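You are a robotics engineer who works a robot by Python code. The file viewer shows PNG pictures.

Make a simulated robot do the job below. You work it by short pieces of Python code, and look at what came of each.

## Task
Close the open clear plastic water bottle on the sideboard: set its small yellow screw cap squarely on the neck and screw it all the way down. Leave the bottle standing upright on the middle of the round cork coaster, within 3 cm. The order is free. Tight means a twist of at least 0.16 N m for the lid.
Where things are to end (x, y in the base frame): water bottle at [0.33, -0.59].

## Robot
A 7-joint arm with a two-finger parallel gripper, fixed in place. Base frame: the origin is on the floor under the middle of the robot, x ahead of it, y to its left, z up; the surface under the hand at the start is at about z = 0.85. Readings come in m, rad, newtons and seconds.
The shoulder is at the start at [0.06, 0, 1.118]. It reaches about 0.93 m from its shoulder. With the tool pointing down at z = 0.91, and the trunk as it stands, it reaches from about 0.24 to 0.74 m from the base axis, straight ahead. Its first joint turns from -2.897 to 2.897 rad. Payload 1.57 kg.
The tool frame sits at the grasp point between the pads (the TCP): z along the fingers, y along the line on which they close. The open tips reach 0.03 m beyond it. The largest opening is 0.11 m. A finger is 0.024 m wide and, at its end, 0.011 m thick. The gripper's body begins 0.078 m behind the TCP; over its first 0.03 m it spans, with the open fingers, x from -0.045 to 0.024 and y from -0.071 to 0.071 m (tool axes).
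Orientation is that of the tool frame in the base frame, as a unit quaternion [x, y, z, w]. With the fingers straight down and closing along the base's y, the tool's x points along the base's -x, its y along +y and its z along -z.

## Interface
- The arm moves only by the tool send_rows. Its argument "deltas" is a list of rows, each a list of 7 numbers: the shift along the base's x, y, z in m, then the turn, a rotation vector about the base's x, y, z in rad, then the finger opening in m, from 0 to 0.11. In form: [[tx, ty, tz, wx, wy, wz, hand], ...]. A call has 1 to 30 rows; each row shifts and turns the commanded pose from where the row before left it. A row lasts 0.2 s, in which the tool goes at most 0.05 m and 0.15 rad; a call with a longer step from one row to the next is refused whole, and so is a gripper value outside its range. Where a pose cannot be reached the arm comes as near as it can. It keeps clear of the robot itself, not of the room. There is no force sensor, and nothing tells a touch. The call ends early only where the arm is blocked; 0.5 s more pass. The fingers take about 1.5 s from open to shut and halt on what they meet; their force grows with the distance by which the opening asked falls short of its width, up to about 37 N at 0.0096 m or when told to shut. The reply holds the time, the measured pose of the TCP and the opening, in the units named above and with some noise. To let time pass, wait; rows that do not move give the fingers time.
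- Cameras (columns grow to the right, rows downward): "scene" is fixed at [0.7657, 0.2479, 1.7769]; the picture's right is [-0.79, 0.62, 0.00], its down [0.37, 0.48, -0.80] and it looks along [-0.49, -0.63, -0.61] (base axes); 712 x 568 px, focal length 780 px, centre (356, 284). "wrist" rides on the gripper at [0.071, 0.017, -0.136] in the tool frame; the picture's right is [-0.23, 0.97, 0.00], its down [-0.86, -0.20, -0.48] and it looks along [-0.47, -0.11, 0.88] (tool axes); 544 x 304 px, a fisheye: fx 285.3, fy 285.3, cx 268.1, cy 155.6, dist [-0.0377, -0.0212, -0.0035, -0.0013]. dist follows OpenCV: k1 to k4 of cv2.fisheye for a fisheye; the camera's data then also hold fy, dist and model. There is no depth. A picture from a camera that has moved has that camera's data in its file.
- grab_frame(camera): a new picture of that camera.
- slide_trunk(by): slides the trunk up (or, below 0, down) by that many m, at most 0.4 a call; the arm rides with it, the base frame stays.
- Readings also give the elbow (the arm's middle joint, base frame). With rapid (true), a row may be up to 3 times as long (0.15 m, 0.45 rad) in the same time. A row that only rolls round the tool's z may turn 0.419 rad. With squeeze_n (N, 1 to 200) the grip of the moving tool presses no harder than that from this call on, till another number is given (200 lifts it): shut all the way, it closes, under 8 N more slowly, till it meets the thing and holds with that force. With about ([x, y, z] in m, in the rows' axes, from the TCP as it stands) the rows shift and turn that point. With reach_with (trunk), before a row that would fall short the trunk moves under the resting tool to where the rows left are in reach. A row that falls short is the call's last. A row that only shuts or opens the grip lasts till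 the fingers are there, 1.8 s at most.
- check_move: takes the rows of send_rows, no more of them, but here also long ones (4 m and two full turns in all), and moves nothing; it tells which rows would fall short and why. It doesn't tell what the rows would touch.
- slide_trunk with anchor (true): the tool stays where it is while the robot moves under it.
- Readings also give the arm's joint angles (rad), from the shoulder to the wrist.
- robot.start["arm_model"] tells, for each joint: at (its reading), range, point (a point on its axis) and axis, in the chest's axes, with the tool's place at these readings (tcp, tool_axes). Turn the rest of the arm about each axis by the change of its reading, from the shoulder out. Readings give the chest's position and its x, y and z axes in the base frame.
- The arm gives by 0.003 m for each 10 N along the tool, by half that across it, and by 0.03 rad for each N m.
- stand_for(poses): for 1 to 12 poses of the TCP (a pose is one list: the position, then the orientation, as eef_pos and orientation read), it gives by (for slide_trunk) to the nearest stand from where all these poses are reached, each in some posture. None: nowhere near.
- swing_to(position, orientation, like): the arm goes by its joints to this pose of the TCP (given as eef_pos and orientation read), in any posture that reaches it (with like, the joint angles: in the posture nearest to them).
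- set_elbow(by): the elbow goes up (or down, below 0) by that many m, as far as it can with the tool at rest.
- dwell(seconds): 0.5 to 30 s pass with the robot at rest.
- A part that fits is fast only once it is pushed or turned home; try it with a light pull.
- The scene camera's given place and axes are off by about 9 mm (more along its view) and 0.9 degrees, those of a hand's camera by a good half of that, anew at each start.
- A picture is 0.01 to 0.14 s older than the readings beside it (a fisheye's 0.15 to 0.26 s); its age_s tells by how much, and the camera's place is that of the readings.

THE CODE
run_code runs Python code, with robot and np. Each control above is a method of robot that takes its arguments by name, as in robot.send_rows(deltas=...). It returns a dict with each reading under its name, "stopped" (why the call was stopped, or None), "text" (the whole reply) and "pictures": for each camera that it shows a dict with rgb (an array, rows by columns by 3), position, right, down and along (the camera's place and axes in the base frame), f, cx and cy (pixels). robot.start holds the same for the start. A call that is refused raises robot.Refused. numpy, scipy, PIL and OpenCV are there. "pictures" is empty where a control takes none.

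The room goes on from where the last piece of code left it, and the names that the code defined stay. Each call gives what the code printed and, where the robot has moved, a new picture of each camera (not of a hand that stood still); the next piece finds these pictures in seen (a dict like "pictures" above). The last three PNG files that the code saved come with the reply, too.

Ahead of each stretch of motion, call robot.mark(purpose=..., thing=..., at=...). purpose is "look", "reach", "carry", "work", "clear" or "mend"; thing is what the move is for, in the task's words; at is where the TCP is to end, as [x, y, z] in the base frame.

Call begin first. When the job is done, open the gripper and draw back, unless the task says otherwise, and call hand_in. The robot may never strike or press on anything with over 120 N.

Request:
begin()

```text
The code runs in /workdir/runs/start0.
time_s: 0.0
eef_pos: [-0.0529, -0.4135, 1.2139]
orientation: [0.0, 1.0, 0.0, 0.0]
opening: 0.1098
joint angles: [1.869, -0.068, 0.283, 1.354, -0.187, 1.573, -1.682]
elbow: [0.0434, -0.0549, 1.4188]
trunk travel left (down, up): [-0.525, 0.065]
chest position: [-0.0014, 0.0003, 1.1177]
chest axes: [[1.0, -0.0002, 0.0], [0.0002, 1.0, 0.0], [0.0, 0.0, 1.0]]
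at 0 s; pictures: scene, wrist
```

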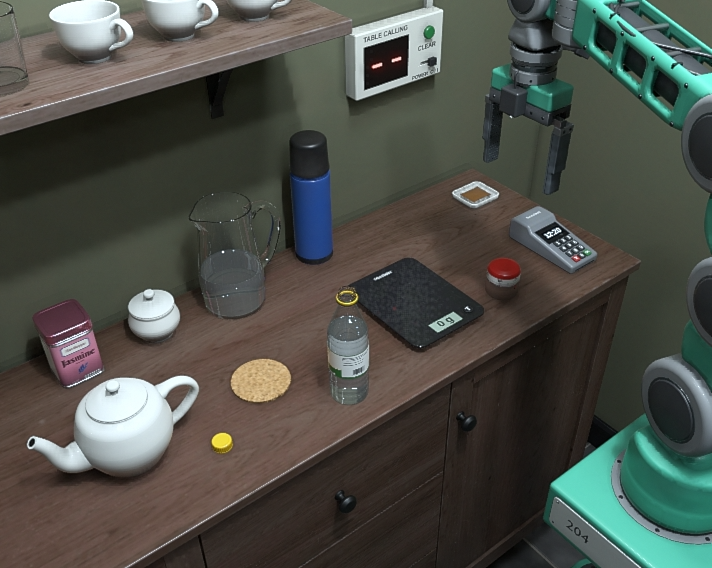

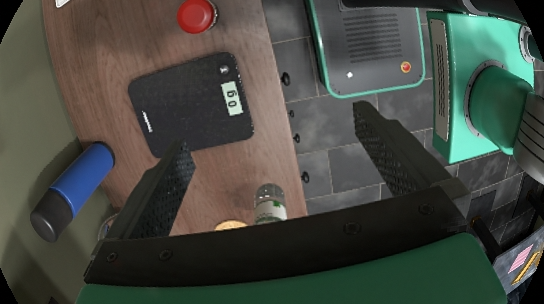

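```python
import cv2, json
from PIL import Image
s=robot.start
print({k:v for k,v in s.items() if k not in('pictures','text')})
for n,p in s['pictures'].items():
    print(n,{k:v for k,v in p.items() if k!='rgb'},p['rgb'].shape)
def crop(img,x0,y0,x1,y1,k,name):
    c=cv2.resize(img[y0:y1,x0:x1],None,fx=k,fy=k,interpolation=cv2.INTER_CUBIC)
    Image.fromarray(c).save(name)
sc=s['pictures']['scene']['rgb']
crop(sc,190,270,410,470,5,'a.png')
crop(s['pictures']['wrist']['rgb'],0,0,544,304,2.5,'b.png')
print([m for m in dir(robot) if not m.startswith('_')])
```

```text
{'stopped': None, 'time_s': 0.0, 'eef_pos': [-0.0529, -0.4135, 1.2139], 'orientation': [0.0, 1.0, 0.0, 0.0], 'opening': 0.1098, 'joint angles': [1.869, -0.068, 0.283, 1.354, -0.187, 1.573, -1.682], 'elbow': [0.0434, -0.0549, 1.4188], 'trunk travel left (down, up)': [-0.525, 0.065], 'chest position': [-0.0014, 0.0003, 1.1177], 'chest axes': [[1.0, -0.0002, 0.0], [0.0002, 1.0, 0.0], [0.0, 0.0, 1.0]], 'arm_model': {'at': [1.86995, -0.06737, 0.28292, 1.35368, -0.18692, 1.57237, -1.68285], 'range': [[-2.86234, 2.86234], [-1.46608, 2.05949], [-0.45379, 1.65806], [0.03491, 2.56563], [-1.46608, 1.46608], [-2.00713, 2.00713], [-3.00197, 3.00197]], 'point': [[0.06, 0.0, -0.164], [0.0601, 0.0, 0.0001], [0.0632, 0.0101, 0.1561], [0.0426, -0.0565, 0.301], [-0.0437, -0.3363, 0.3386], [-0.0523, -0.4131, 0.3387], [-0.0523, -0.4131, 0.2687]], 'axis': [[0.0, 0.0, -1.0], [0.9556, -0.2947, 0.0], [0.9556, -0.2947, 0.0], [0.9556, -0.2947, 0.0], [-0.0005, -0.0016, -1.0], [0.9937, -0.112, -0.0003], [-0.0003, 0.0, -1.0]], 'slides': [False, False, False, False, False, False, False], 'tcp': [-0.0524, -0.4131, 0.0957], 'tool_axes': [[-1.0, 0.0002, 0.0003], [0.0002, 1.0, 0.0], [-0.0003, 0.0, -1.0]]}}
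scene {'position': array([0.7657, 0.2479, 1.7769]), 'right': array([-0.7862,  0.618 ,  0.    ]), 'down': array([ 0.3748,  0.4768, -0.7951]), 'along': array([-0.4914, -0.6251, -0.6065]), 'f': 780.3, 'cx': 356.0, 'cy': 284.0, 'age_s': 0.1} (568, 712, 3)
wrist {'position': array([-0.1241, -0.3966,  1.3477]), 'right': array([ 2.275e-01,  9.738e-01, -1.000e-04]), 'down': array([ 0.8549, -0.1996,  0.4789]), 'along': array([ 0.4663, -0.109 , -0.8779]), 'f': 285.3, 'cx': 268.1, 'cy': 155.6, 'fy': 285.3, 'dist': array([-0.0377, -0.0212, -0.0035, -0.0013]), 'model': 'fisheye', 'age_s': 0.215} (304, 544, 3)
['Refused', 'start']
at 0 s; pictures: a.png, b.png
```

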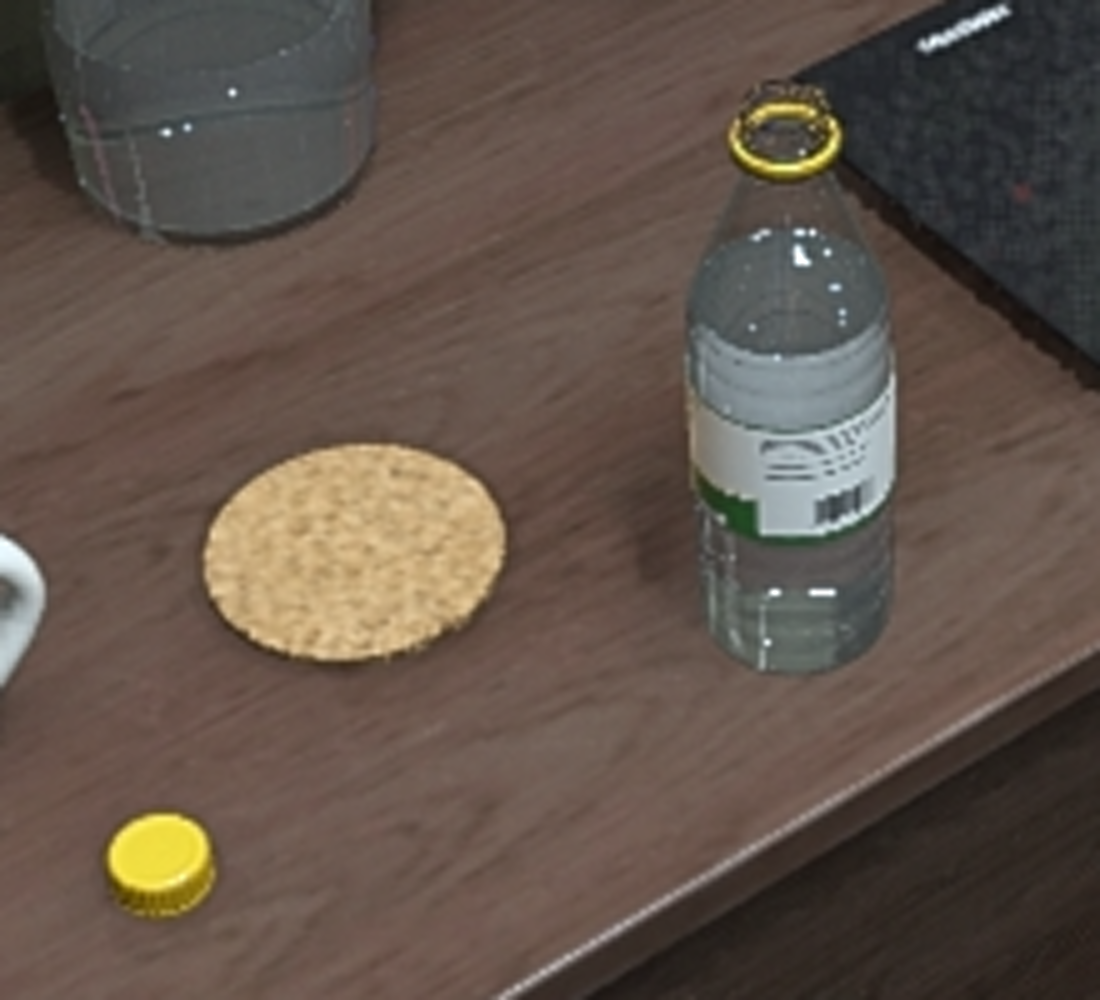

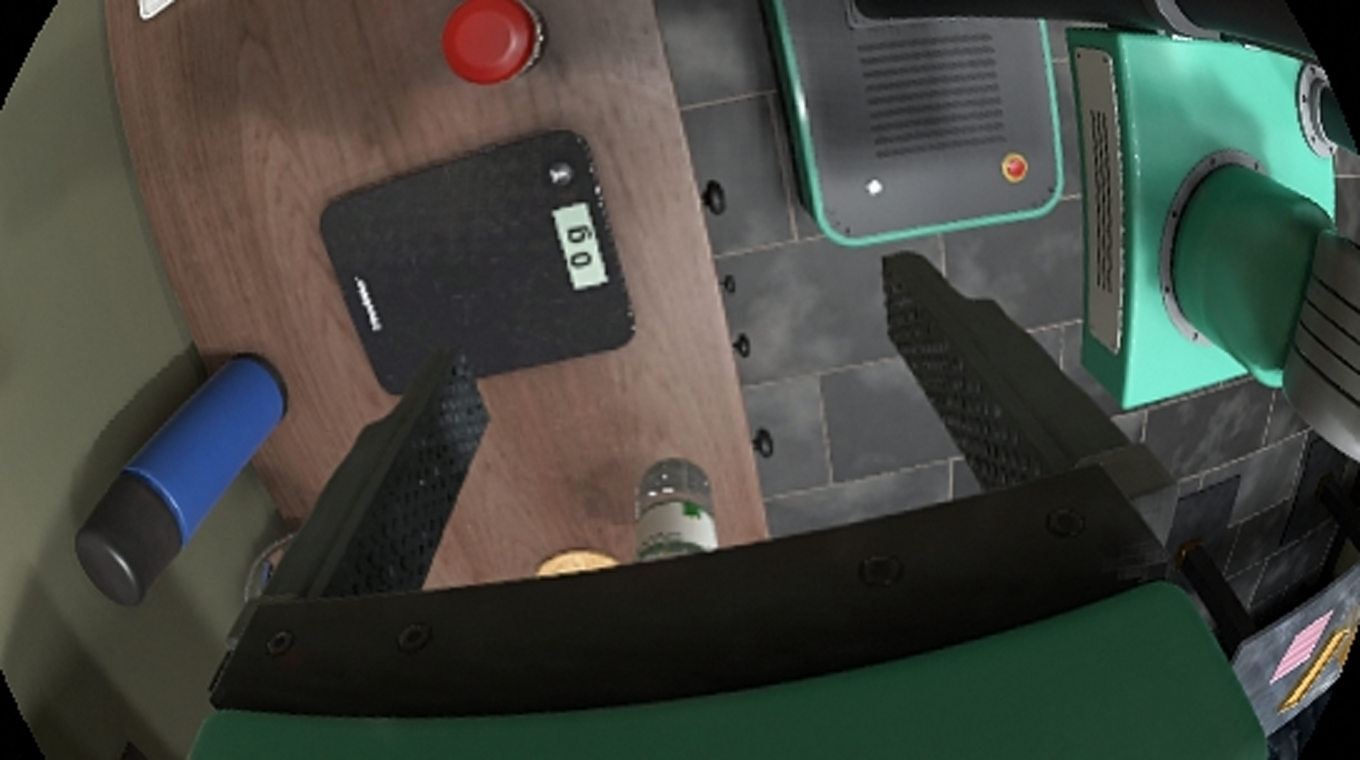

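```python
from scipy.spatial.transform import Rotation as Rot
def ray(p,u,v):
    if p.get('model')=='fisheye':
        K=np.array([[p['f'],0,p['cx']],[0,p['fy'],p['cy']],[0,0,1.]])
        x,y=cv2.fisheye.undistortPoints(np.array([[[u,v]]],float),K,np.array(p['dist'],float))[0,0]
    else:
        x=(u-p['cx'])/p['f'];y=(v-p['cy'])/p['f']
    d=np.array(p['right'])*x+np.array(p['down'])*y+np.array(p['along'])
    return np.array(p['position']),d/np.linalg.norm(d)
def onz(p,u,v,z):
    o,d=ray(p,u,v);return o+d*(z-o[2])/d[2]
def proj(p,X):
    X=np.atleast_2d(X)-np.array(p['position'])
    c=np.stack([X@np.array(p['right']),X@np.array(p['down']),X@np.array(p['along'])],1)
    if p.get('model')=='fisheye':
        r=np.hypot(c[:,0],c[:,1]);th=np.arctan2(r,c[:,2]);k=p['dist']
        td=th*(1+k[0]*th**2+k[1]*th**4+k[2]*th**6+k[3]*th**8)
        return np.stack([p['cx']+p['f']*td*c[:,0]/r,p['cy']+p['fy']*td*c[:,1]/r],1)
    return np.stack([p['cx']+p['f']*c[:,0]/c[:,2],p['cy']+p['f']*c[:,1]/c[:,2]],1)
S=s['pictures']['scene'];W=s['pictures']['wrist']
print('coaster',onz(S,190+355/5,270+550/5,0.855))
print('coaster L R',onz(S,190+204/5,270+560/5,0.855),onz(S,190+506/5,270+540/5,0.855))
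print('cap top',onz(S,190+160/5,270+852/5,0.865),onz(S,190+108/5,270+855/5,0.865),onz(S,190+212/5,270+850/5,0.865))
print('bottle base front',onz(S,190+797/5,270+673/5,0.85))
print('bottle base c',onz(S,190+797/5,270+610/5,0.85))
for z in (1.0,1.02,1.04,1.06): print('ring',z,onz(S,190+786/5,270+140/5,z))
print('wrist bottle base',onz(W,673/2.5,490/2.5,0.85))
# fingertips
tcp=np.array(s['eef_pos'])
print(proj(S,[tcp+[0,-.06,-.03],tcp+[0,.06,-.03]]))
print('table edge',onz(S,300,470,0.85),onz(S,640,263,.85),onz(S,472,170,.85),onz(S,130,562,.85))
for n,(u,v,z) in dict(thermos=(313,250,.85),pitcher=(233,298,.85),teapot=(125,450,.85),teahandle=(195,385,.95),sugar=(155,325,.85),scale=(418,305,.86),jar=(503,285,.85),tin=(78,370,.85)).items(): print(n,onz(S,u,v,z))
crop(sc,460,40,600,200,5,'a.png')
crop(sc,315,275,385,415,7,'b.png')
```

```text
coaster [ 0.3081404  -0.59200783  0.855     ]
coaster L R [ 0.35042769 -0.61920666  0.855     ] [ 0.26560769 -0.56465114  0.855     ]
cap top [ 0.43080587 -0.50896688  0.865     ] [ 0.4438826  -0.51772657  0.865     ] [ 0.41791534 -0.49984844  0.865     ]
bottle base front [ 0.22329717 -0.45946746  0.85      ]
bottle base c [ 0.20574969 -0.48210133  0.85      ]
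ring 1.0 [ 0.17021606 -0.53244096  1.        ]
ring 1.02 [ 0.1855458  -0.51235238  1.02      ]
ring 1.04 [ 0.20087555 -0.4922638   1.04      ]
ring 1.06 [ 0.21620529 -0.47217522  1.06      ]
wrist bottle base [ 0.23809182 -0.47879082  0.85      ]
[[483.2285732  168.65908648]
 [542.47253039 200.29216844]]
table edge [ 0.36323973 -0.39927411  0.85      ] [-0.48204584 -0.40636676  0.85      ] [-0.48765378 -0.89175519  0.85      ] [ 0.63010891 -0.4127855   0.85      ]
thermos [ 0.01296049 -0.85417761  0.85      ]
pitcher [ 0.22705075 -0.81815647  0.85      ]
teapot [ 0.55189191 -0.59650959  0.85      ]
teahandle [ 0.4385496 -0.5574142  0.95     ]
sugar [ 0.38081985 -0.83765226  0.85      ]
scale [-0.02836748 -0.57447028  0.86      ]
jar [-0.2092786  -0.52726096  0.85      ]
tin [ 0.53870613 -0.81065855  0.85      ]
at 0 s; pictures: a.png, b.png
```

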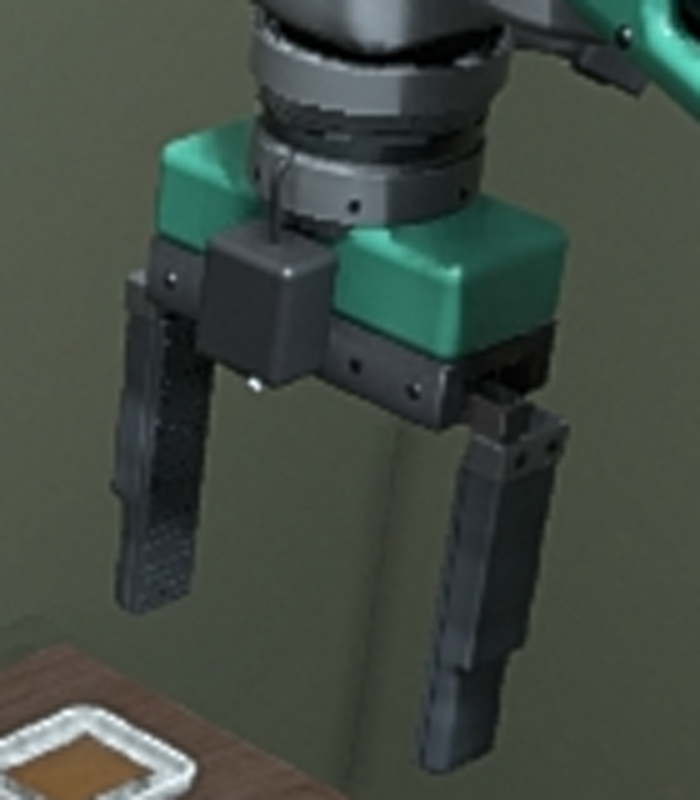

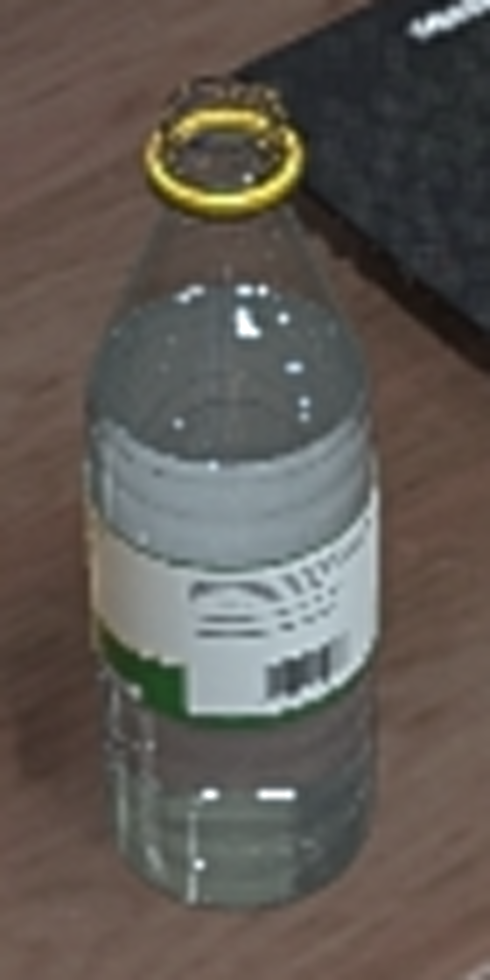

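```python
def avg(cam,n=8):
    fr=[];ps=[]
    for i in range(n):
        r=robot.grab_frame(camera=cam)
        p=r['pictures'][cam];fr.append(p['rgb'].astype(np.float32));ps.append(p)
    q=dict(ps[-1]);q['rgb']=np.clip(np.mean(fr,0)+.5,0,255).astype(np.uint8);q['fl']=np.mean(fr,0)
    for k in('position','right','down','along'): q[k]=np.mean([p[k] for p in ps],0)
    q['sd']=np.std([p['position'] for p in ps],0)
    return q,r
S0,r=avg('scene');W0,r=avg('wrist')
print({k:v for k,v in r.items() if k!='pictures'})
print(W0['sd'],W0['position'],W0['right'],W0['down'],W0['along'])
crop(S0['rgb'],0,0,712,568,2,'a.png')
crop(W0['rgb'],100,70,420,250,4,'b.png')
for n,(u,v,z) in dict(coaster=(261,380,.855),cap=(222,440.4,.865),base=(349.4,392,.85),ring=(347.2,298,1.04),teapot=(125,450,.85)).items(): print(n,onz(S,u-8,v+8.7,z))
def ony(p,u,v,y):
    o,d=ray(p,u,v);return o+d*(y-o[1])/d[1]
print('wall',onz(S,472-8,170+8.7,.85))
print('bracket',ony(S,215-8,117+8.7,-0.9))
for y in (-.66,-.7,-.74): print('shelf corner',ony(S,351-8,20+8.7,y),ony(S,0-8,118+8.7,y))
print('shelf back',ony(S,0-8,45+8.7,-.9),ony(S,305-8,0+8.7,-.9))
```

```text
{'stopped': None, 'text': 'taken', 'taken': ''}
[0.00000000e+00 5.55111512e-17 0.00000000e+00] [-0.1241 -0.3966  1.3477] [ 2.275e-01  9.738e-01 -1.000e-04] [ 0.8549 -0.1996  0.4789] [ 0.4663 -0.109  -0.8779]
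coaster [ 0.32964913 -0.58288604  0.855     ]
cap [ 0.44904432 -0.50150678  0.865     ]
base [ 0.22823151 -0.47448345  0.85      ]
ring [ 0.22315266 -0.48303619  1.04      ]
teapot [ 0.56876869 -0.58817278  0.85      ]
wall [-0.44267076 -0.87341054  0.85      ]
bracket [ 0.1953164  -0.9         1.16839847]
shelf corner [ 0.07630604 -0.66        1.37955401] [ 0.58564712 -0.66        1.37559519]
shelf corner [ 0.04593292 -0.7         1.36204786] [ 0.57771441 -0.7         1.35791462]
shelf corner [ 0.0155598 -0.74       1.3445417] [ 0.56978169 -0.74        1.34023404]
shelf back [ 0.50950048 -0.9         1.37198542] [-0.00524469 -0.9         1.33146125]
at 0 s; pictures: a.png, b.png
```

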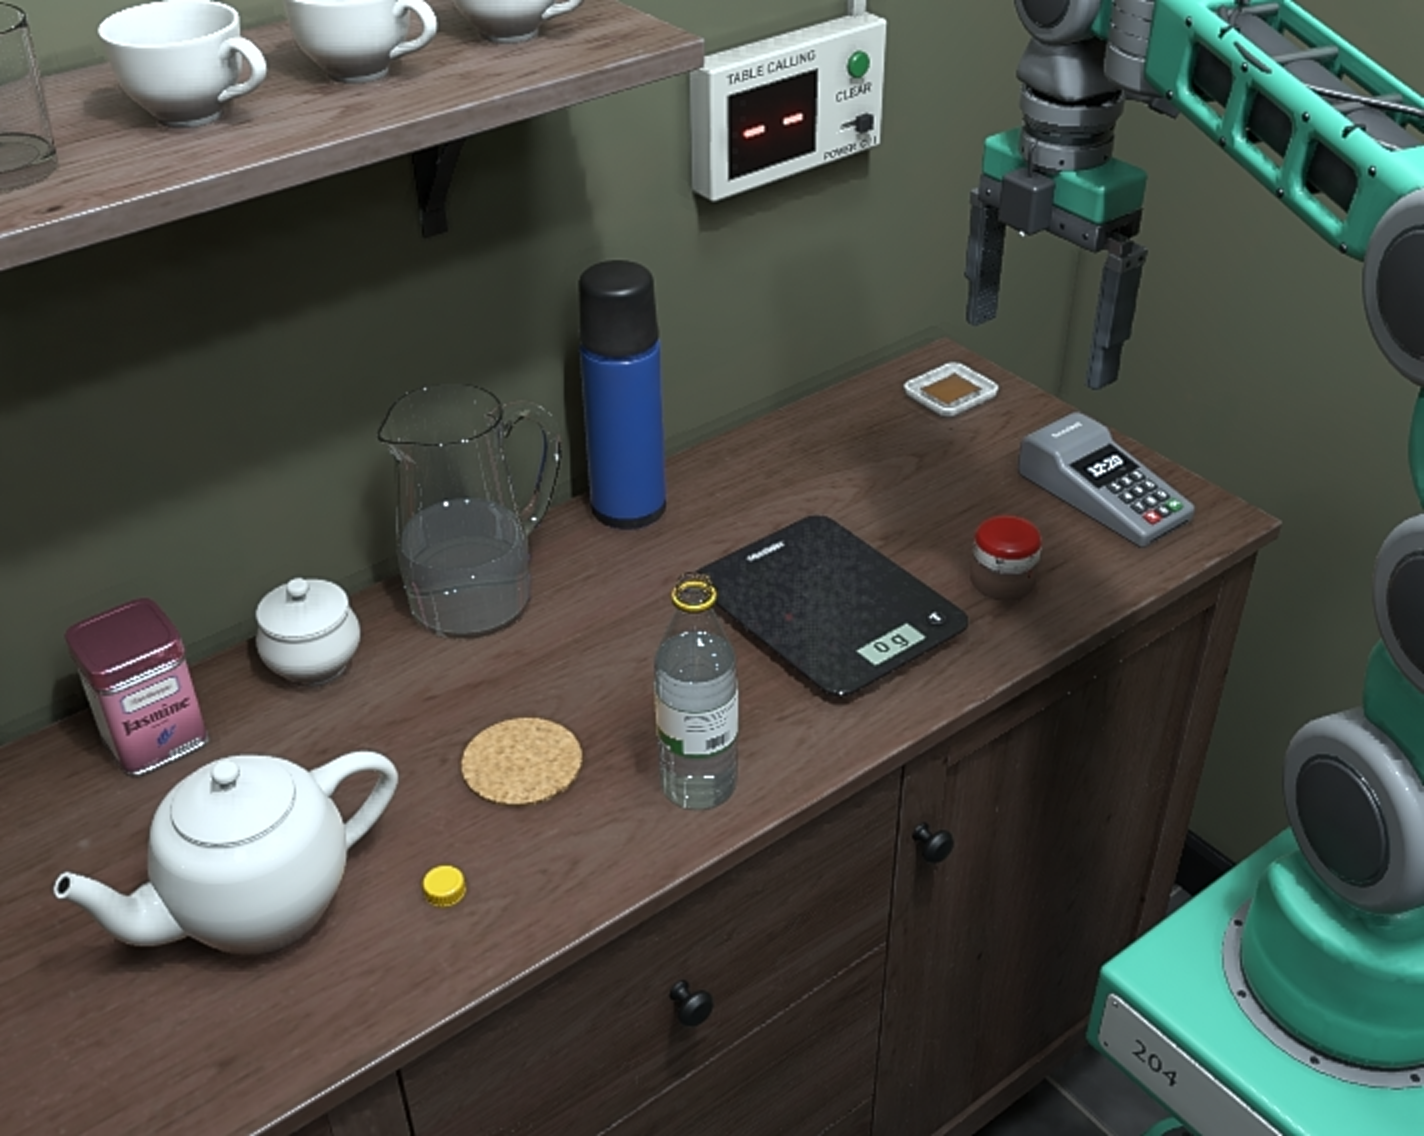

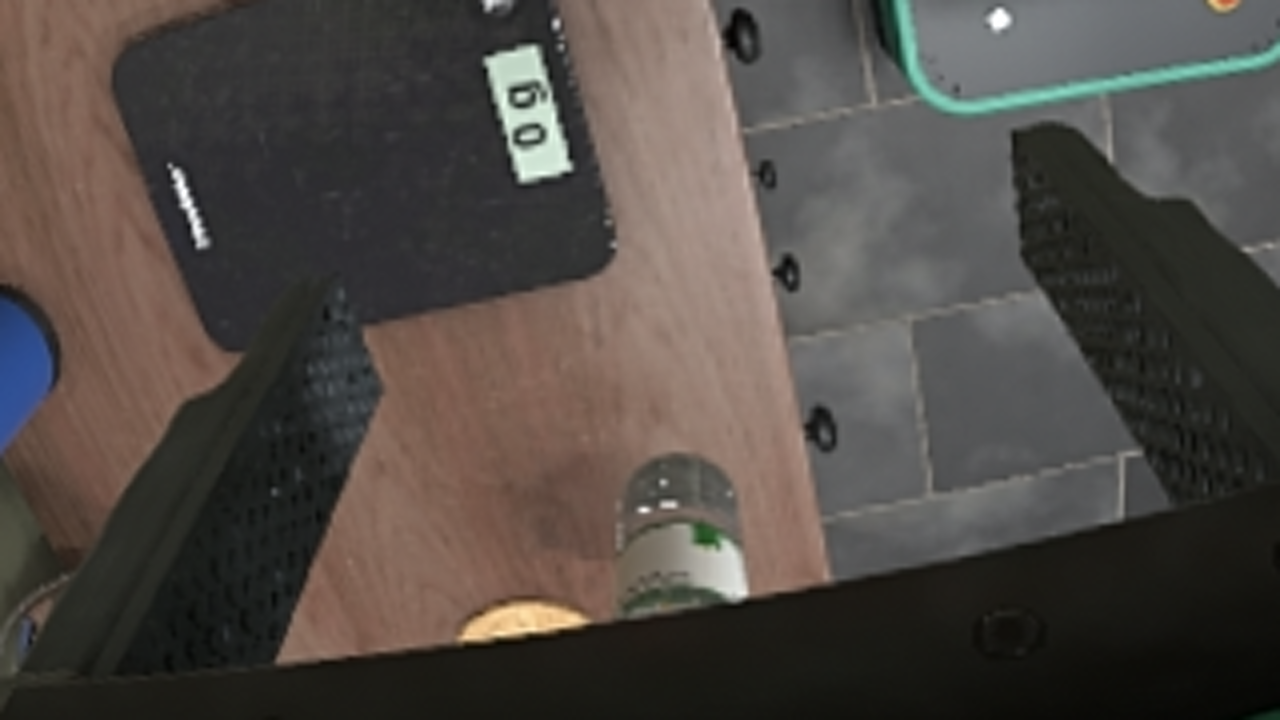

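```python
R0=Rot.from_quat([0,1,0,0])
cmd=dict(p=np.array(s['eef_pos'],float),yaw=0.0,g=0.11)
log=[]
def prof(n,ramp=2):
    w=np.array([min(1,(i+1)/(ramp+1),(n-i)/(ramp+1)) for i in range(n)],float)
    return w/w.sum()
def rows_to(p,yaw=None,g=None,vmax=0.04,wmax=0.14,ramp=2,frm=None):
    c=frm or cmd
    p=np.array(p,float);yaw=c['yaw'] if yaw is None else yaw;g=c['g'] if g is None else g
    d=p-c['p'];a=yaw-c['yaw']
    n=1
    while True:
        w=prof(n,ramp)
        if w.max()*np.linalg.norm(d)<=vmax and w.max()*abs(a)<=wmax:break
        n+=1
    cw=np.cumsum(w)
    return [[*(d*w[i]),0,0,a*w[i],float(np.clip(c['g']+(g-c['g'])*cw[i],0,.11))] for i in range(n)]
def show(r):
    R=Rot.from_quat(r['orientation'])
    e=(R*(Rot.from_rotvec([0,0,cmd['yaw']])*R0).inv()).as_rotvec()
    print('t',r['time_s'],'pos',r['eef_pos'],'err mm',np.round((np.array(r['eef_pos'])-cmd['p'])*1e3,1),'rot err',np.round(e,4),'open',r['opening'],'q',r['joint angles'],'stopped',r['stopped'])
def send(rows,**k):
    rows=[[float(x) for x in r] for r in rows]
    r=robot.send_rows(deltas=rows,**k)
    a=np.array(rows);cmd['p']=cmd['p']+a[:,:3].sum(0);cmd['yaw']+=a[:,5].sum();cmd['g']=a[-1,6]
    log.append(r);show(r);return r
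def quat(yaw): return (Rot.from_rotvec([0,0,yaw])*R0).as_quat().tolist()
A=dict(p=np.array([0.20,-0.47,1.165]),yaw=0.9,g=0.085)
rows=rows_to(A['p'],A['yaw'],A['g'])
r2=[[0.25,-0.03,-0.1,0,0,0.9,0.06],[0,0,-0.18,0,0,0,0.06],[0,0,0.23,0,0,0,0.03],[-0.225,0.02,0,0,0,-0.05,0.03]]
print(robot.check_move(deltas=[[float(x) for x in r] for r in rows+r2])['text'])
robot.mark(purpose='reach',thing='yellow screw cap',at=[0.45,-0.50,0.883])
r=send(rows)
print(r['text'])
views=[dict(S=S0,W=W0,r=s)]
def snap(r,n=6):
    Sx,_=avg('scene',n);Wx,_=avg('wrist',n)
    views.append(dict(S=Sx,W=Wx,r=r));return Sx,Wx
S1,W1=snap(r)
crop(W1['rgb'],0,0,544,304,2.5,'b.png')
```

```text
every row is in reach
t 2.4 pos [0.2027, -0.4692, 1.1651] err mm [2.7 0.8 0.1] rot err [-0.0018 -0.0009  0.0023] open 0.0861 q [1.335, 0.044, 0.545, 0.981, -0.382, 1.571, -1.854] stopped None
time_s: 2.4
eef_pos: [0.2027, -0.4692, 1.1651]
orientation: [-0.436, 0.9, -0.001, 0.0]
opening: 0.0861
joint angles: [1.335, 0.044, 0.545, 0.981, -0.382, 1.571, -1.854]
elbow: [0.0882, -0.121, 1.3696]
joints allow a turn about the tool's z of: [6.283, -2.094]
trunk travel left (down, up): [-0.525, 0.065]
chest position: [0.0007, -0.0013, 1.106]
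chest axes: [[1.0, 0.0, 0.0001], [0.0, 1.0, 0.0], [-0.0001, 0.0, 1.0]]
at 2 s; pictures: scene, wrist, b.png
```

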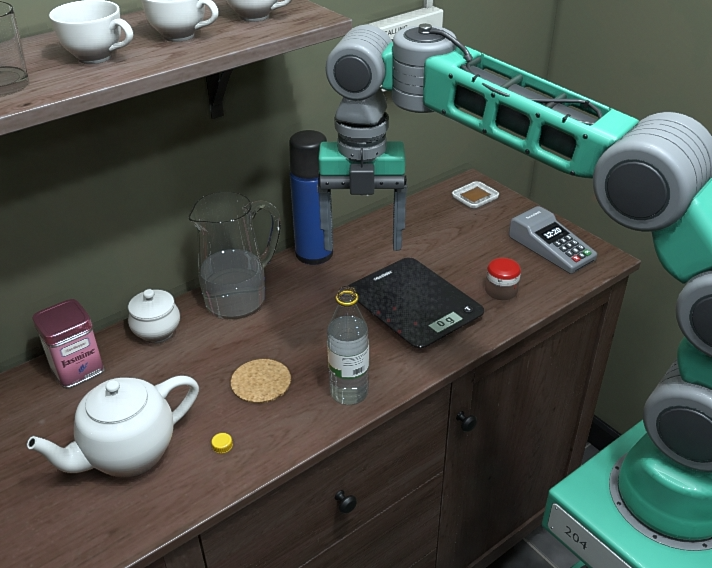

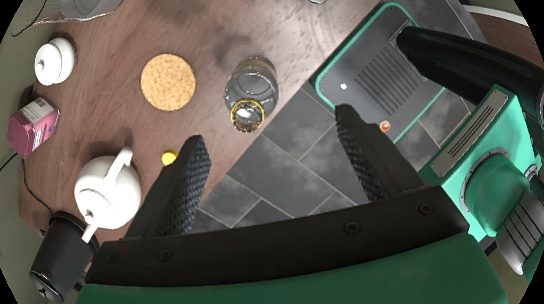

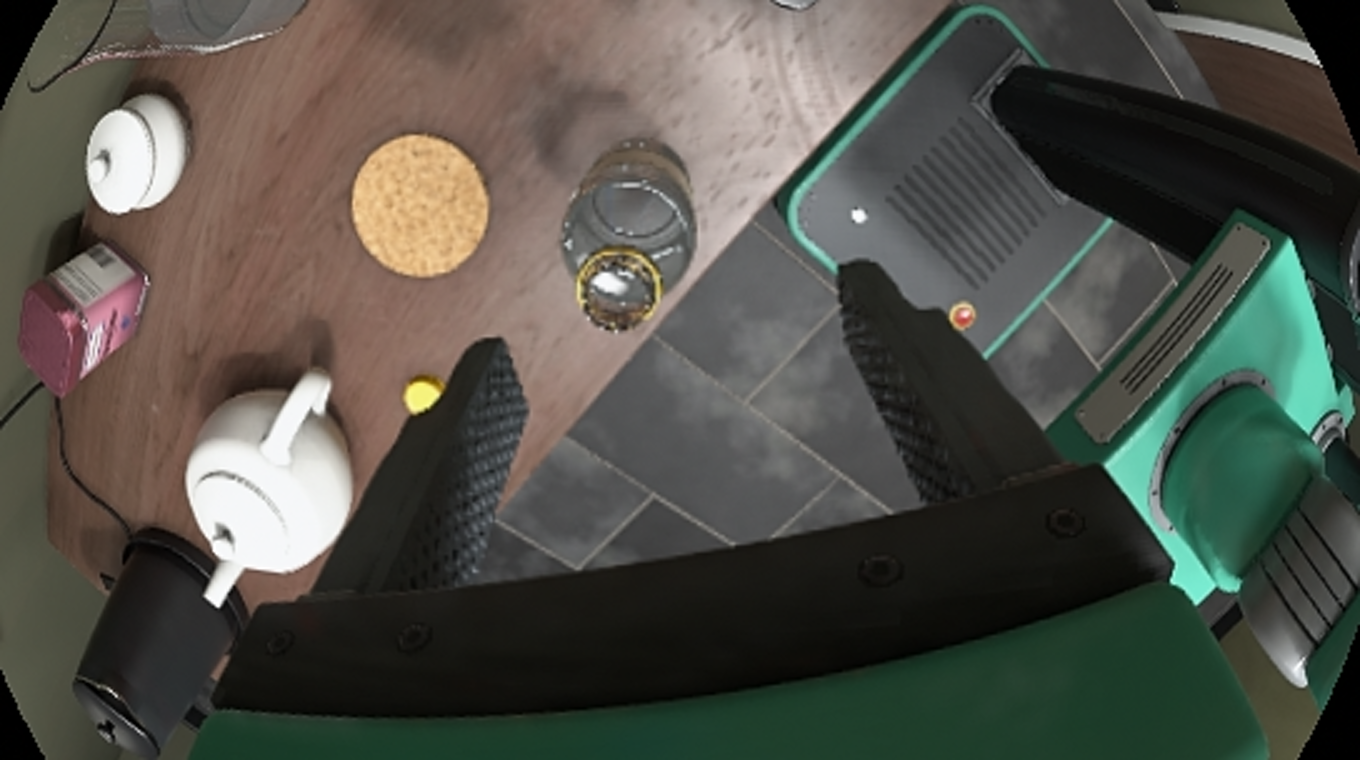

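```python
print(r['pictures']['wrist']['position'],W1['position'],W1['sd'])
print(r['pictures']['wrist']['right'],W1['right'],r['pictures']['wrist']['along'],W1['along'])
crop(W1['rgb'],205,45,295,145,10,'a.png')
crop(S1['rgb'],305,130,425,330,5,'b.png')
def tri(obs):
    A=np.zeros((3,3));b=np.zeros(3)
    for p,u,v in obs:
        o,d=ray(p,u,v);M=np.eye(3)-np.outer(d,d);A+=M;b+=M@o
    X=np.linalg.solve(A,b)
    return X,[np.round(proj(p,X)[0]-[u,v],1) for p,u,v in obs]
for n,a,b in [('coaster',(261,380),(420/2.5,206/2.5)),('cap',(222,440.4),(423/2.5,396/2.5)),('ring',(347.2,298),(619/2.5,286/2.5)),('knob',(112.5,385),(223/2.5,548/2.5)),('spout',(32,442),(213/2.5,600/2.5)),('handle',(188,379),(310/2.5,388/2.5))]:
    print(n,tri([(S,a[0]-8,a[1]+8.7),(W1,*b)]))
```

```text
Traceback (most recent call last):
  File "code5", line 2, in <module>
    print(r['pictures']['wrist']['position'],W1['position'],W1['sd'])
          ~~~~~~~~~~~~~^^^^^^^^^
KeyError: 'wrist'
at 2 s; pictures: none, as the robot has not moved
```

```python
print(list(r['pictures']), seen['wrist']['position'],W1['position'],W1['sd'])
print(seen['wrist']['right'],W1['right'],seen['wrist']['along'],W1['along'])
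Rt=Rot.from_quat(r['orientation']);print(Rt.inv().apply(W1['position']-np.array(r['eef_pos'])), R0.inv().apply(W0['position']-np.array(s['eef_pos'])))
crop(W1['rgb'],205,45,295,145,10,'a.png')
crop(S1['rgb'],305,130,425,330,5,'b.png')
def tri(obs):
    A=np.zeros((3,3));b=np.zeros(3)
    for p,u,v in obs:
        o,d=ray(p,u,v);M=np.eye(3)-np.outer(d,d);A+=M;b+=M@o
    X=np.linalg.solve(A,b)
    return np.round(X,4),[np.round(proj(p,X)[0]-[u,v],1) for p,u,v in obs]
for n,a,b in [('coaster',(261,380),(420/2.5,206/2.5)),('cap',(222,440.4),(423/2.5,396/2.5)),('ring',(347.2,298),(619/2.5,286/2.5)),('knob',(112.5,385),(223/2.5,548/2.5)),('spout',(32,442),(213/2.5,600/2.5)),('handle',(188,379),(310/2.5,388/2.5))]:
    print(n,tri([(S,a[0]-8,a[1]+8.7),(W1,*b)]))
```

```text
[] [ 0.1445 -0.5146  1.2993] [ 0.1445 -0.5146  1.2993] [0.00000000e+00 1.11022302e-16 0.00000000e+00]
[-0.6243  0.7811 -0.0023] [-0.6243  0.7811 -0.0023] [ 0.374   0.2964 -0.8787] [ 0.374   0.2964 -0.8787]
[ 0.07181845  0.01728853 -0.13416877] [ 0.0712  0.0169 -0.1338]
coaster (array([ 0.3297, -0.5815,  0.8558]), [array([0.4, 0.2]), array([-0.4,  0.1])])
cap (array([ 0.4483, -0.5048,  0.8619]), [array([-0.5, -0.2]), array([ 0.4, -0.1])])
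ring (array([ 0.2294, -0.4731,  1.0493]), [array([0.6, 0.1]), array([-0.9,  0.2])])
knob (array([ 0.5644, -0.5754,  0.9963]), [array([-0.1, -0.1]), array([ 0.1, -0. ])])
spout (array([ 0.6854, -0.5756,  0.9643]), [array([-0.2, -0.2]), array([ 0.2, -0. ])])
handle (array([ 0.4509, -0.5778,  0.9323]), [array([2.7, 1.7]), array([-2.7,  0.6])])
at 2 s; pictures: a.png, b.png
```

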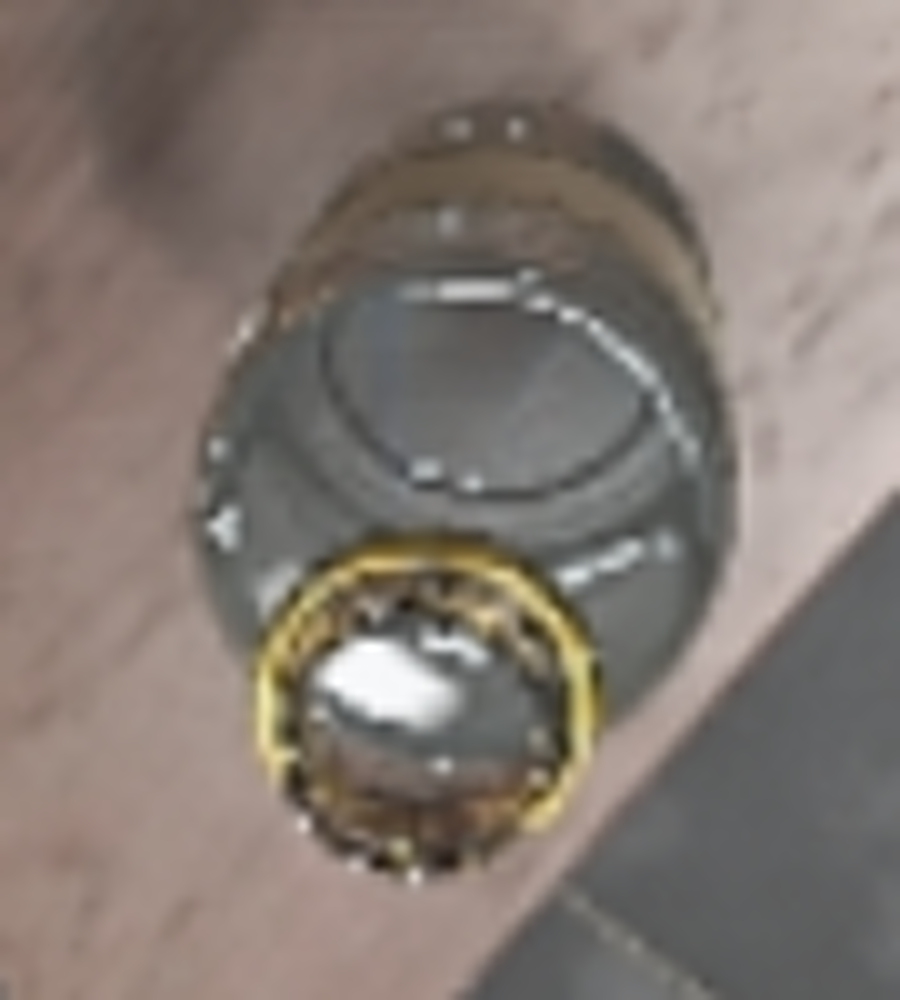

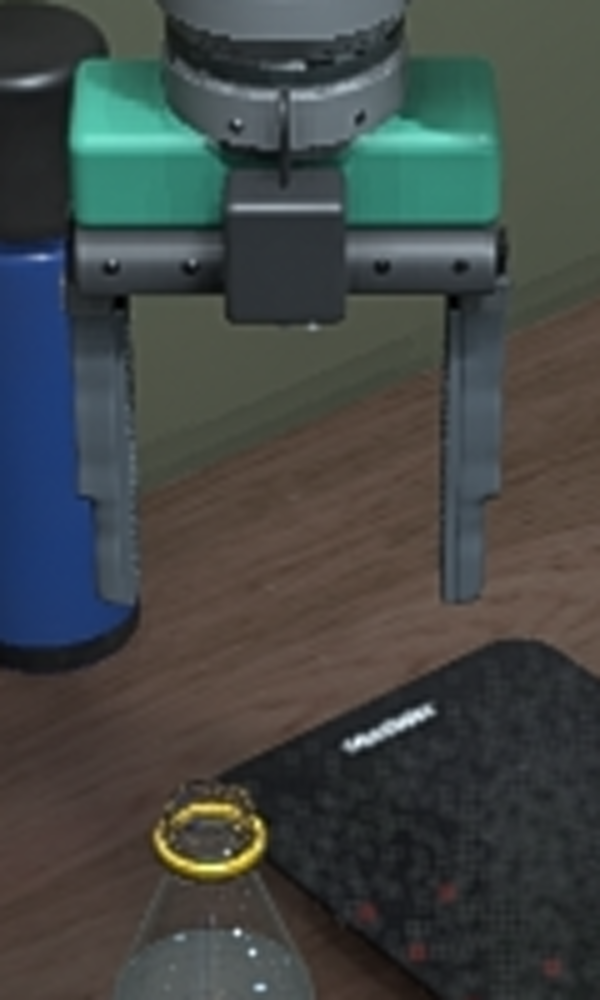

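```python
def bez(P,t):
    P=[np.array(p,float) for p in P]
    while len(P)>1:P=[(1-t)*a+t*b for a,b in zip(P[:-1],P[1:])]
    return P[0]
def rows_bez(ctrl,yaw=None,g=None,vmax=0.04,wmax=0.14,ramp=2,yend=1.0):
    P=[cmd['p']]+list(ctrl);yaw=cmd['yaw'] if yaw is None else yaw;g=cmd['g'] if g is None else g
    T=np.linspace(0,1,400);X=np.array([bez(P,t) for t in T]);L=np.r_[0,np.cumsum(np.linalg.norm(np.diff(X,axis=0),axis=1))]
    for n in range(1,31):
        c=np.r_[0,np.cumsum(prof(n,ramp))]
        Q=np.stack([np.interp(c*L[-1],L,X[:,i]) for i in range(3)],1)
        f=np.clip(c/yend,0,1);Y=cmd['yaw']+(yaw-cmd['yaw'])*f
        if np.linalg.norm(np.diff(Q,axis=0),axis=1).max()<=vmax and np.abs(np.diff(Y)).max()<=wmax:break
    G=cmd['g']+(g-cmd['g'])*f
    return [[float(x) for x in [*(Q[i+1]-Q[i]),0,0,Y[i+1]-Y[i],G[i+1]]] for i in range(n)]
print('handle top',ony(S,183-8,375.5+8.7,-0.577))
rows=rows_bez([[0.43,-0.495,1.165],[0.448,-0.504,1.13],[0.448,-0.504,0.93]],yaw=2.0,g=0.06,yend=0.8,ramp=3)
print(np.round(cmd['p']+np.cumsum(np.array(rows)[:,:3],0),3))
print(robot.check_move(deltas=rows)['text'])
r=send(rows);print(r['text'])
S2,W2=snap(r)
crop(W2['rgb'],170,20,370,200,5,'a.png')
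crop(S2['rgb'],160,290,300,470,5,'b.png')
```

```text
handle top [ 0.46138621 -0.577       0.95039638]
[[ 0.21  -0.471  1.165]
 [ 0.229 -0.473  1.165]
 [ 0.257 -0.476  1.164]
 [ 0.295 -0.481  1.162]
 [ 0.333 -0.485  1.157]
 [ 0.37  -0.49   1.147]
 [ 0.403 -0.495  1.129]
 [ 0.427 -0.499  1.1  ]
 [ 0.439 -0.502  1.064]
 [ 0.445 -0.503  1.026]
 [ 0.447 -0.504  0.988]
 [ 0.448 -0.504  0.959]
 [ 0.448 -0.504  0.94 ]
 [ 0.448 -0.504  0.93 ]]
every row is in reach
t 5.9 pos [0.4493, -0.5035, 0.9297] err mm [ 1.3  0.5 -0.3] rot err [-0.0006  0.0028 -0.    ] open 0.0601 q [1.021, 1.272, 0.272, 0.024, -1.133, 1.573, -1.888] stopped None
time_s: 5.9
eef_pos: [0.4493, -0.5035, 0.9297]
orientation: [0.841, -0.54, -0.001, 0.001]
opening: 0.0601
joint angles: [1.021, 1.272, 0.272, 0.024, -1.133, 1.573, -1.888]
elbow: [0.2209, -0.2622, 1.134]
joints allow a turn about the tool's z of: [4.887, -1.222]
trunk travel left (down, up): [-0.512, 0.078]
chest position: [-0.0011, -0.0003, 1.1223]
chest axes: [[1.0, 0.0, 0.0], [0.0, 1.0, 0.0001], [0.0, -0.0001, 1.0]]
at 6 s; pictures: scene, wrist, a.png, b.png
```

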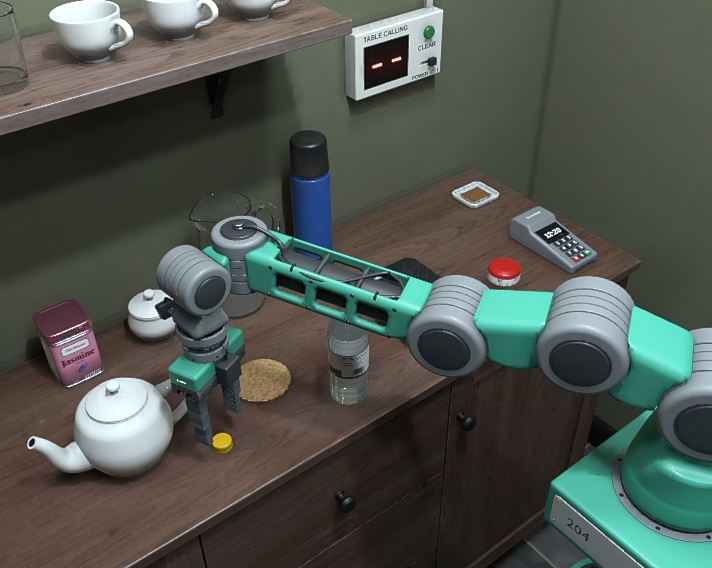

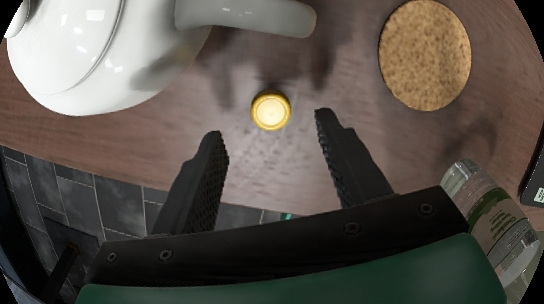

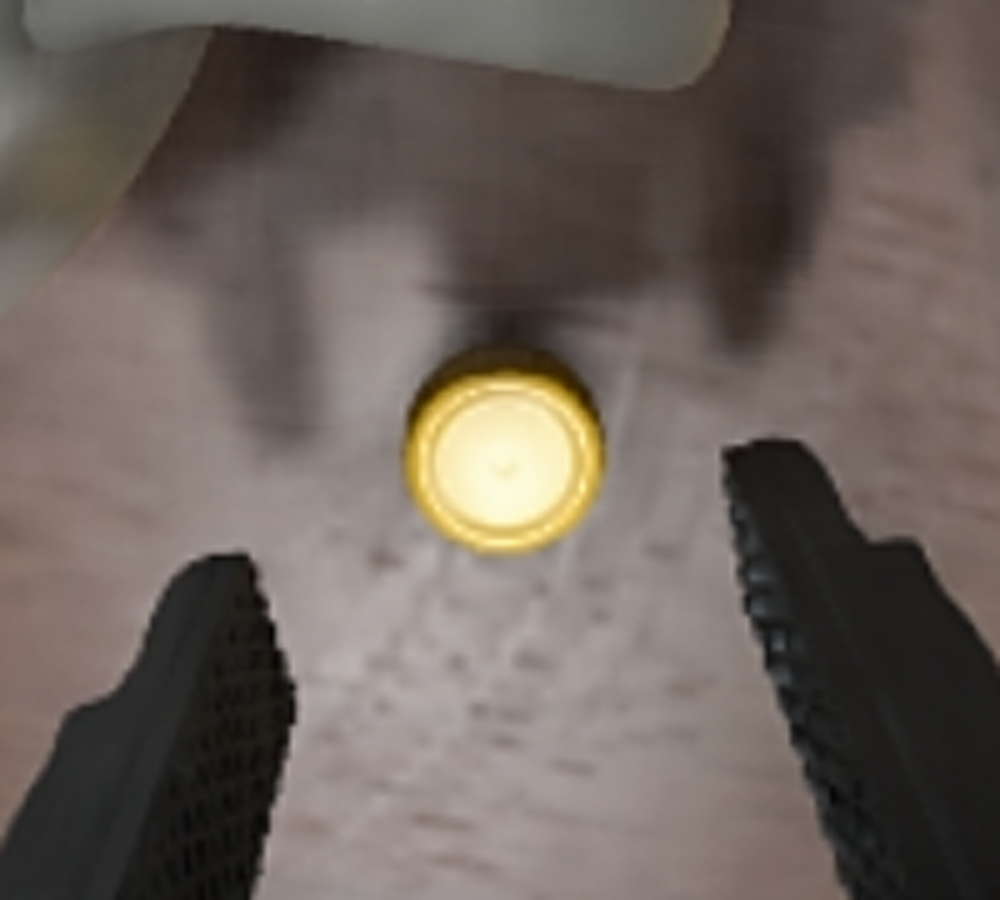

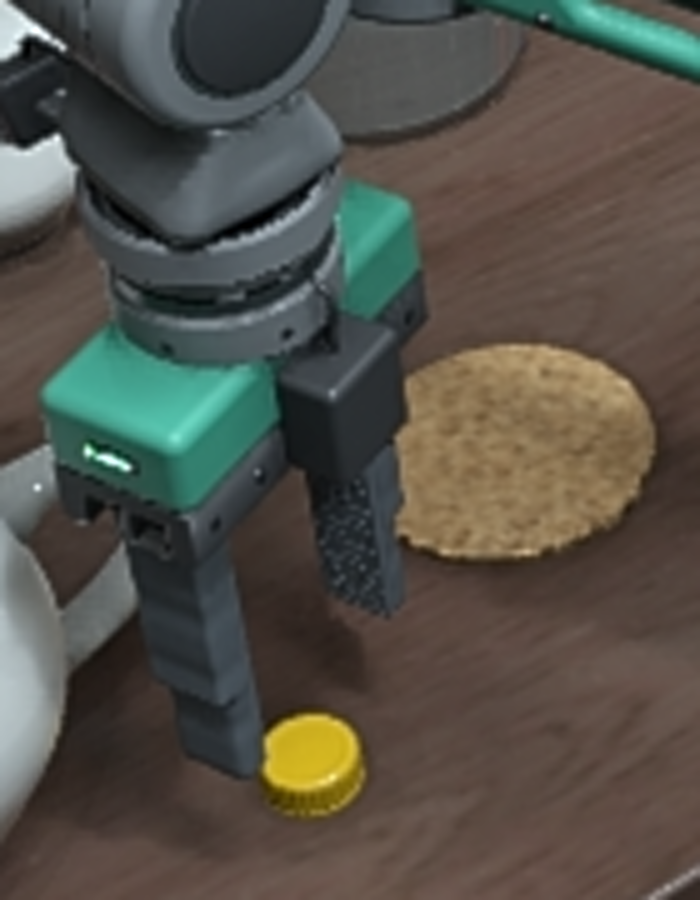

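```python
def toolpose(v):
    # tool pose from the wrist picture's pose data
    Wv=v['W'];Rc=np.stack([Wv['right'],Wv['down'],Wv['along']],1)
    Rc=Rot.from_matrix(Rc).as_matrix()
    Rt=Rc@RcT.T;return Wv['position']-Rt@pcT,Rt
RcT=R0.as_matrix().T@Rot.from_matrix(np.stack([W0['right'],W0['down'],W0['along']],1)).as_matrix()
for v in views:
    print(Rot.from_quat(v['r']['orientation']).inv().apply(v['W']['position']-np.array(v['r']['eef_pos'])))
pcT=np.array([0.0712,0.0169,-0.1338])
for v in views:
    p,Rt=toolpose(v);print(p,v['r']['eef_pos'],Rot.from_matrix(Rt).as_quat(),v['r']['orientation'])
def draw(p,box,k,pts=(),curves=(),gain=1.0,gamma=1.0):
    x0,y0,x1,y1=box
    im=p['fl'][y0:y1,x0:x1] if 'fl' in p else p['rgb'][y0:y1,x0:x1].astype(np.float32)
    c=cv2.resize(im,None,fx=k,fy=k,interpolation=cv2.INTER_CUBIC)
    c=np.ascontiguousarray(np.clip(255*(np.clip(c*gain,0,None)/255)**gamma,0,255).astype(np.uint8))
    for uv in pts:
        cv2.circle(c,(int((uv[0]-x0)*k),int((uv[1]-y0)*k)),2,(255,0,0),-1)
    for cu,col in curves:
        cv2.polylines(c,[np.round((np.array(cu)-[x0,y0])*k).astype(np.int32)],False,col,1,cv2.LINE_AA)
    return c
def fingers(op):
    out=[]
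    for sg in(-1,1):
        y=sg*op/2;y2=sg*(op/2+.011)
        out.append(np.array([[.012,y,-.03],[.012,y,.03],[-.012,y,.03],[-.012,y,-.03]]))
        out.append(np.array([[.012,y,.03],[.012,y2,.03],[-.012,y2,.03],[-.012,y,.03]]))
        out.append(np.array([[.012,y2,.03],[.012,y2,0]]));out.append(np.array([[-.012,y2,.03],[-.012,y2,0]]))
    return out
def dens(P,n=10): return np.concatenate([np.linspace(a,b,n) for a,b in zip(P[:-1],P[1:])])
v=views[2];p,Rt=toolpose(v)
Image.fromarray(draw(v['W'],(180,90,360,210),7,curves=[(proj(v['W'],p+dens(f)@Rt.T),(255,0,0)) for f in fingers(v['r']['opening'])],gamma=.6)).save('a.png')
ims=[]
for v,box in zip(views,[(470,120,580,210),(310,180,420,270),(165,375,275,465)]):
    p,Rt=toolpose(v)
    ims.append(draw(v['S'],box,6,curves=[(proj(v['S'],p+dens(f)@Rt.T)+[8,-8.7],(255,0,0)) for f in fingers(v['r']['opening'])],gamma=.7))
Image.fromarray(np.hstack(ims)).save('b.png')
```

```text
[ 0.0712  0.0169 -0.1338]
[ 0.07181845  0.01728853 -0.13416877]
[ 0.07058419  0.01489612 -0.13440189]
[-0.0529 -0.4135  1.2139] [-0.0529, -0.4135, 1.2139] [0. 1. 0. 0.] [0.0, 1.0, 0.0, 0.0]
[ 0.2018091  -0.46950203  1.16536222] [0.2027, -0.4692, 1.1651] [-4.36669164e-01  8.99621002e-01 -1.27469717e-03 -6.84844479e-04] [-0.436, 0.9, -0.001, 0.0]
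[ 0.45108677 -0.50234436  0.93014538] [0.4493, -0.5035, 0.9297] [ 8.41406785e-01 -5.40400573e-01  1.24505835e-04  1.35179314e-03] [0.841, -0.54, -0.001, 0.001]
at 6 s; pictures: a.png, b.png
```

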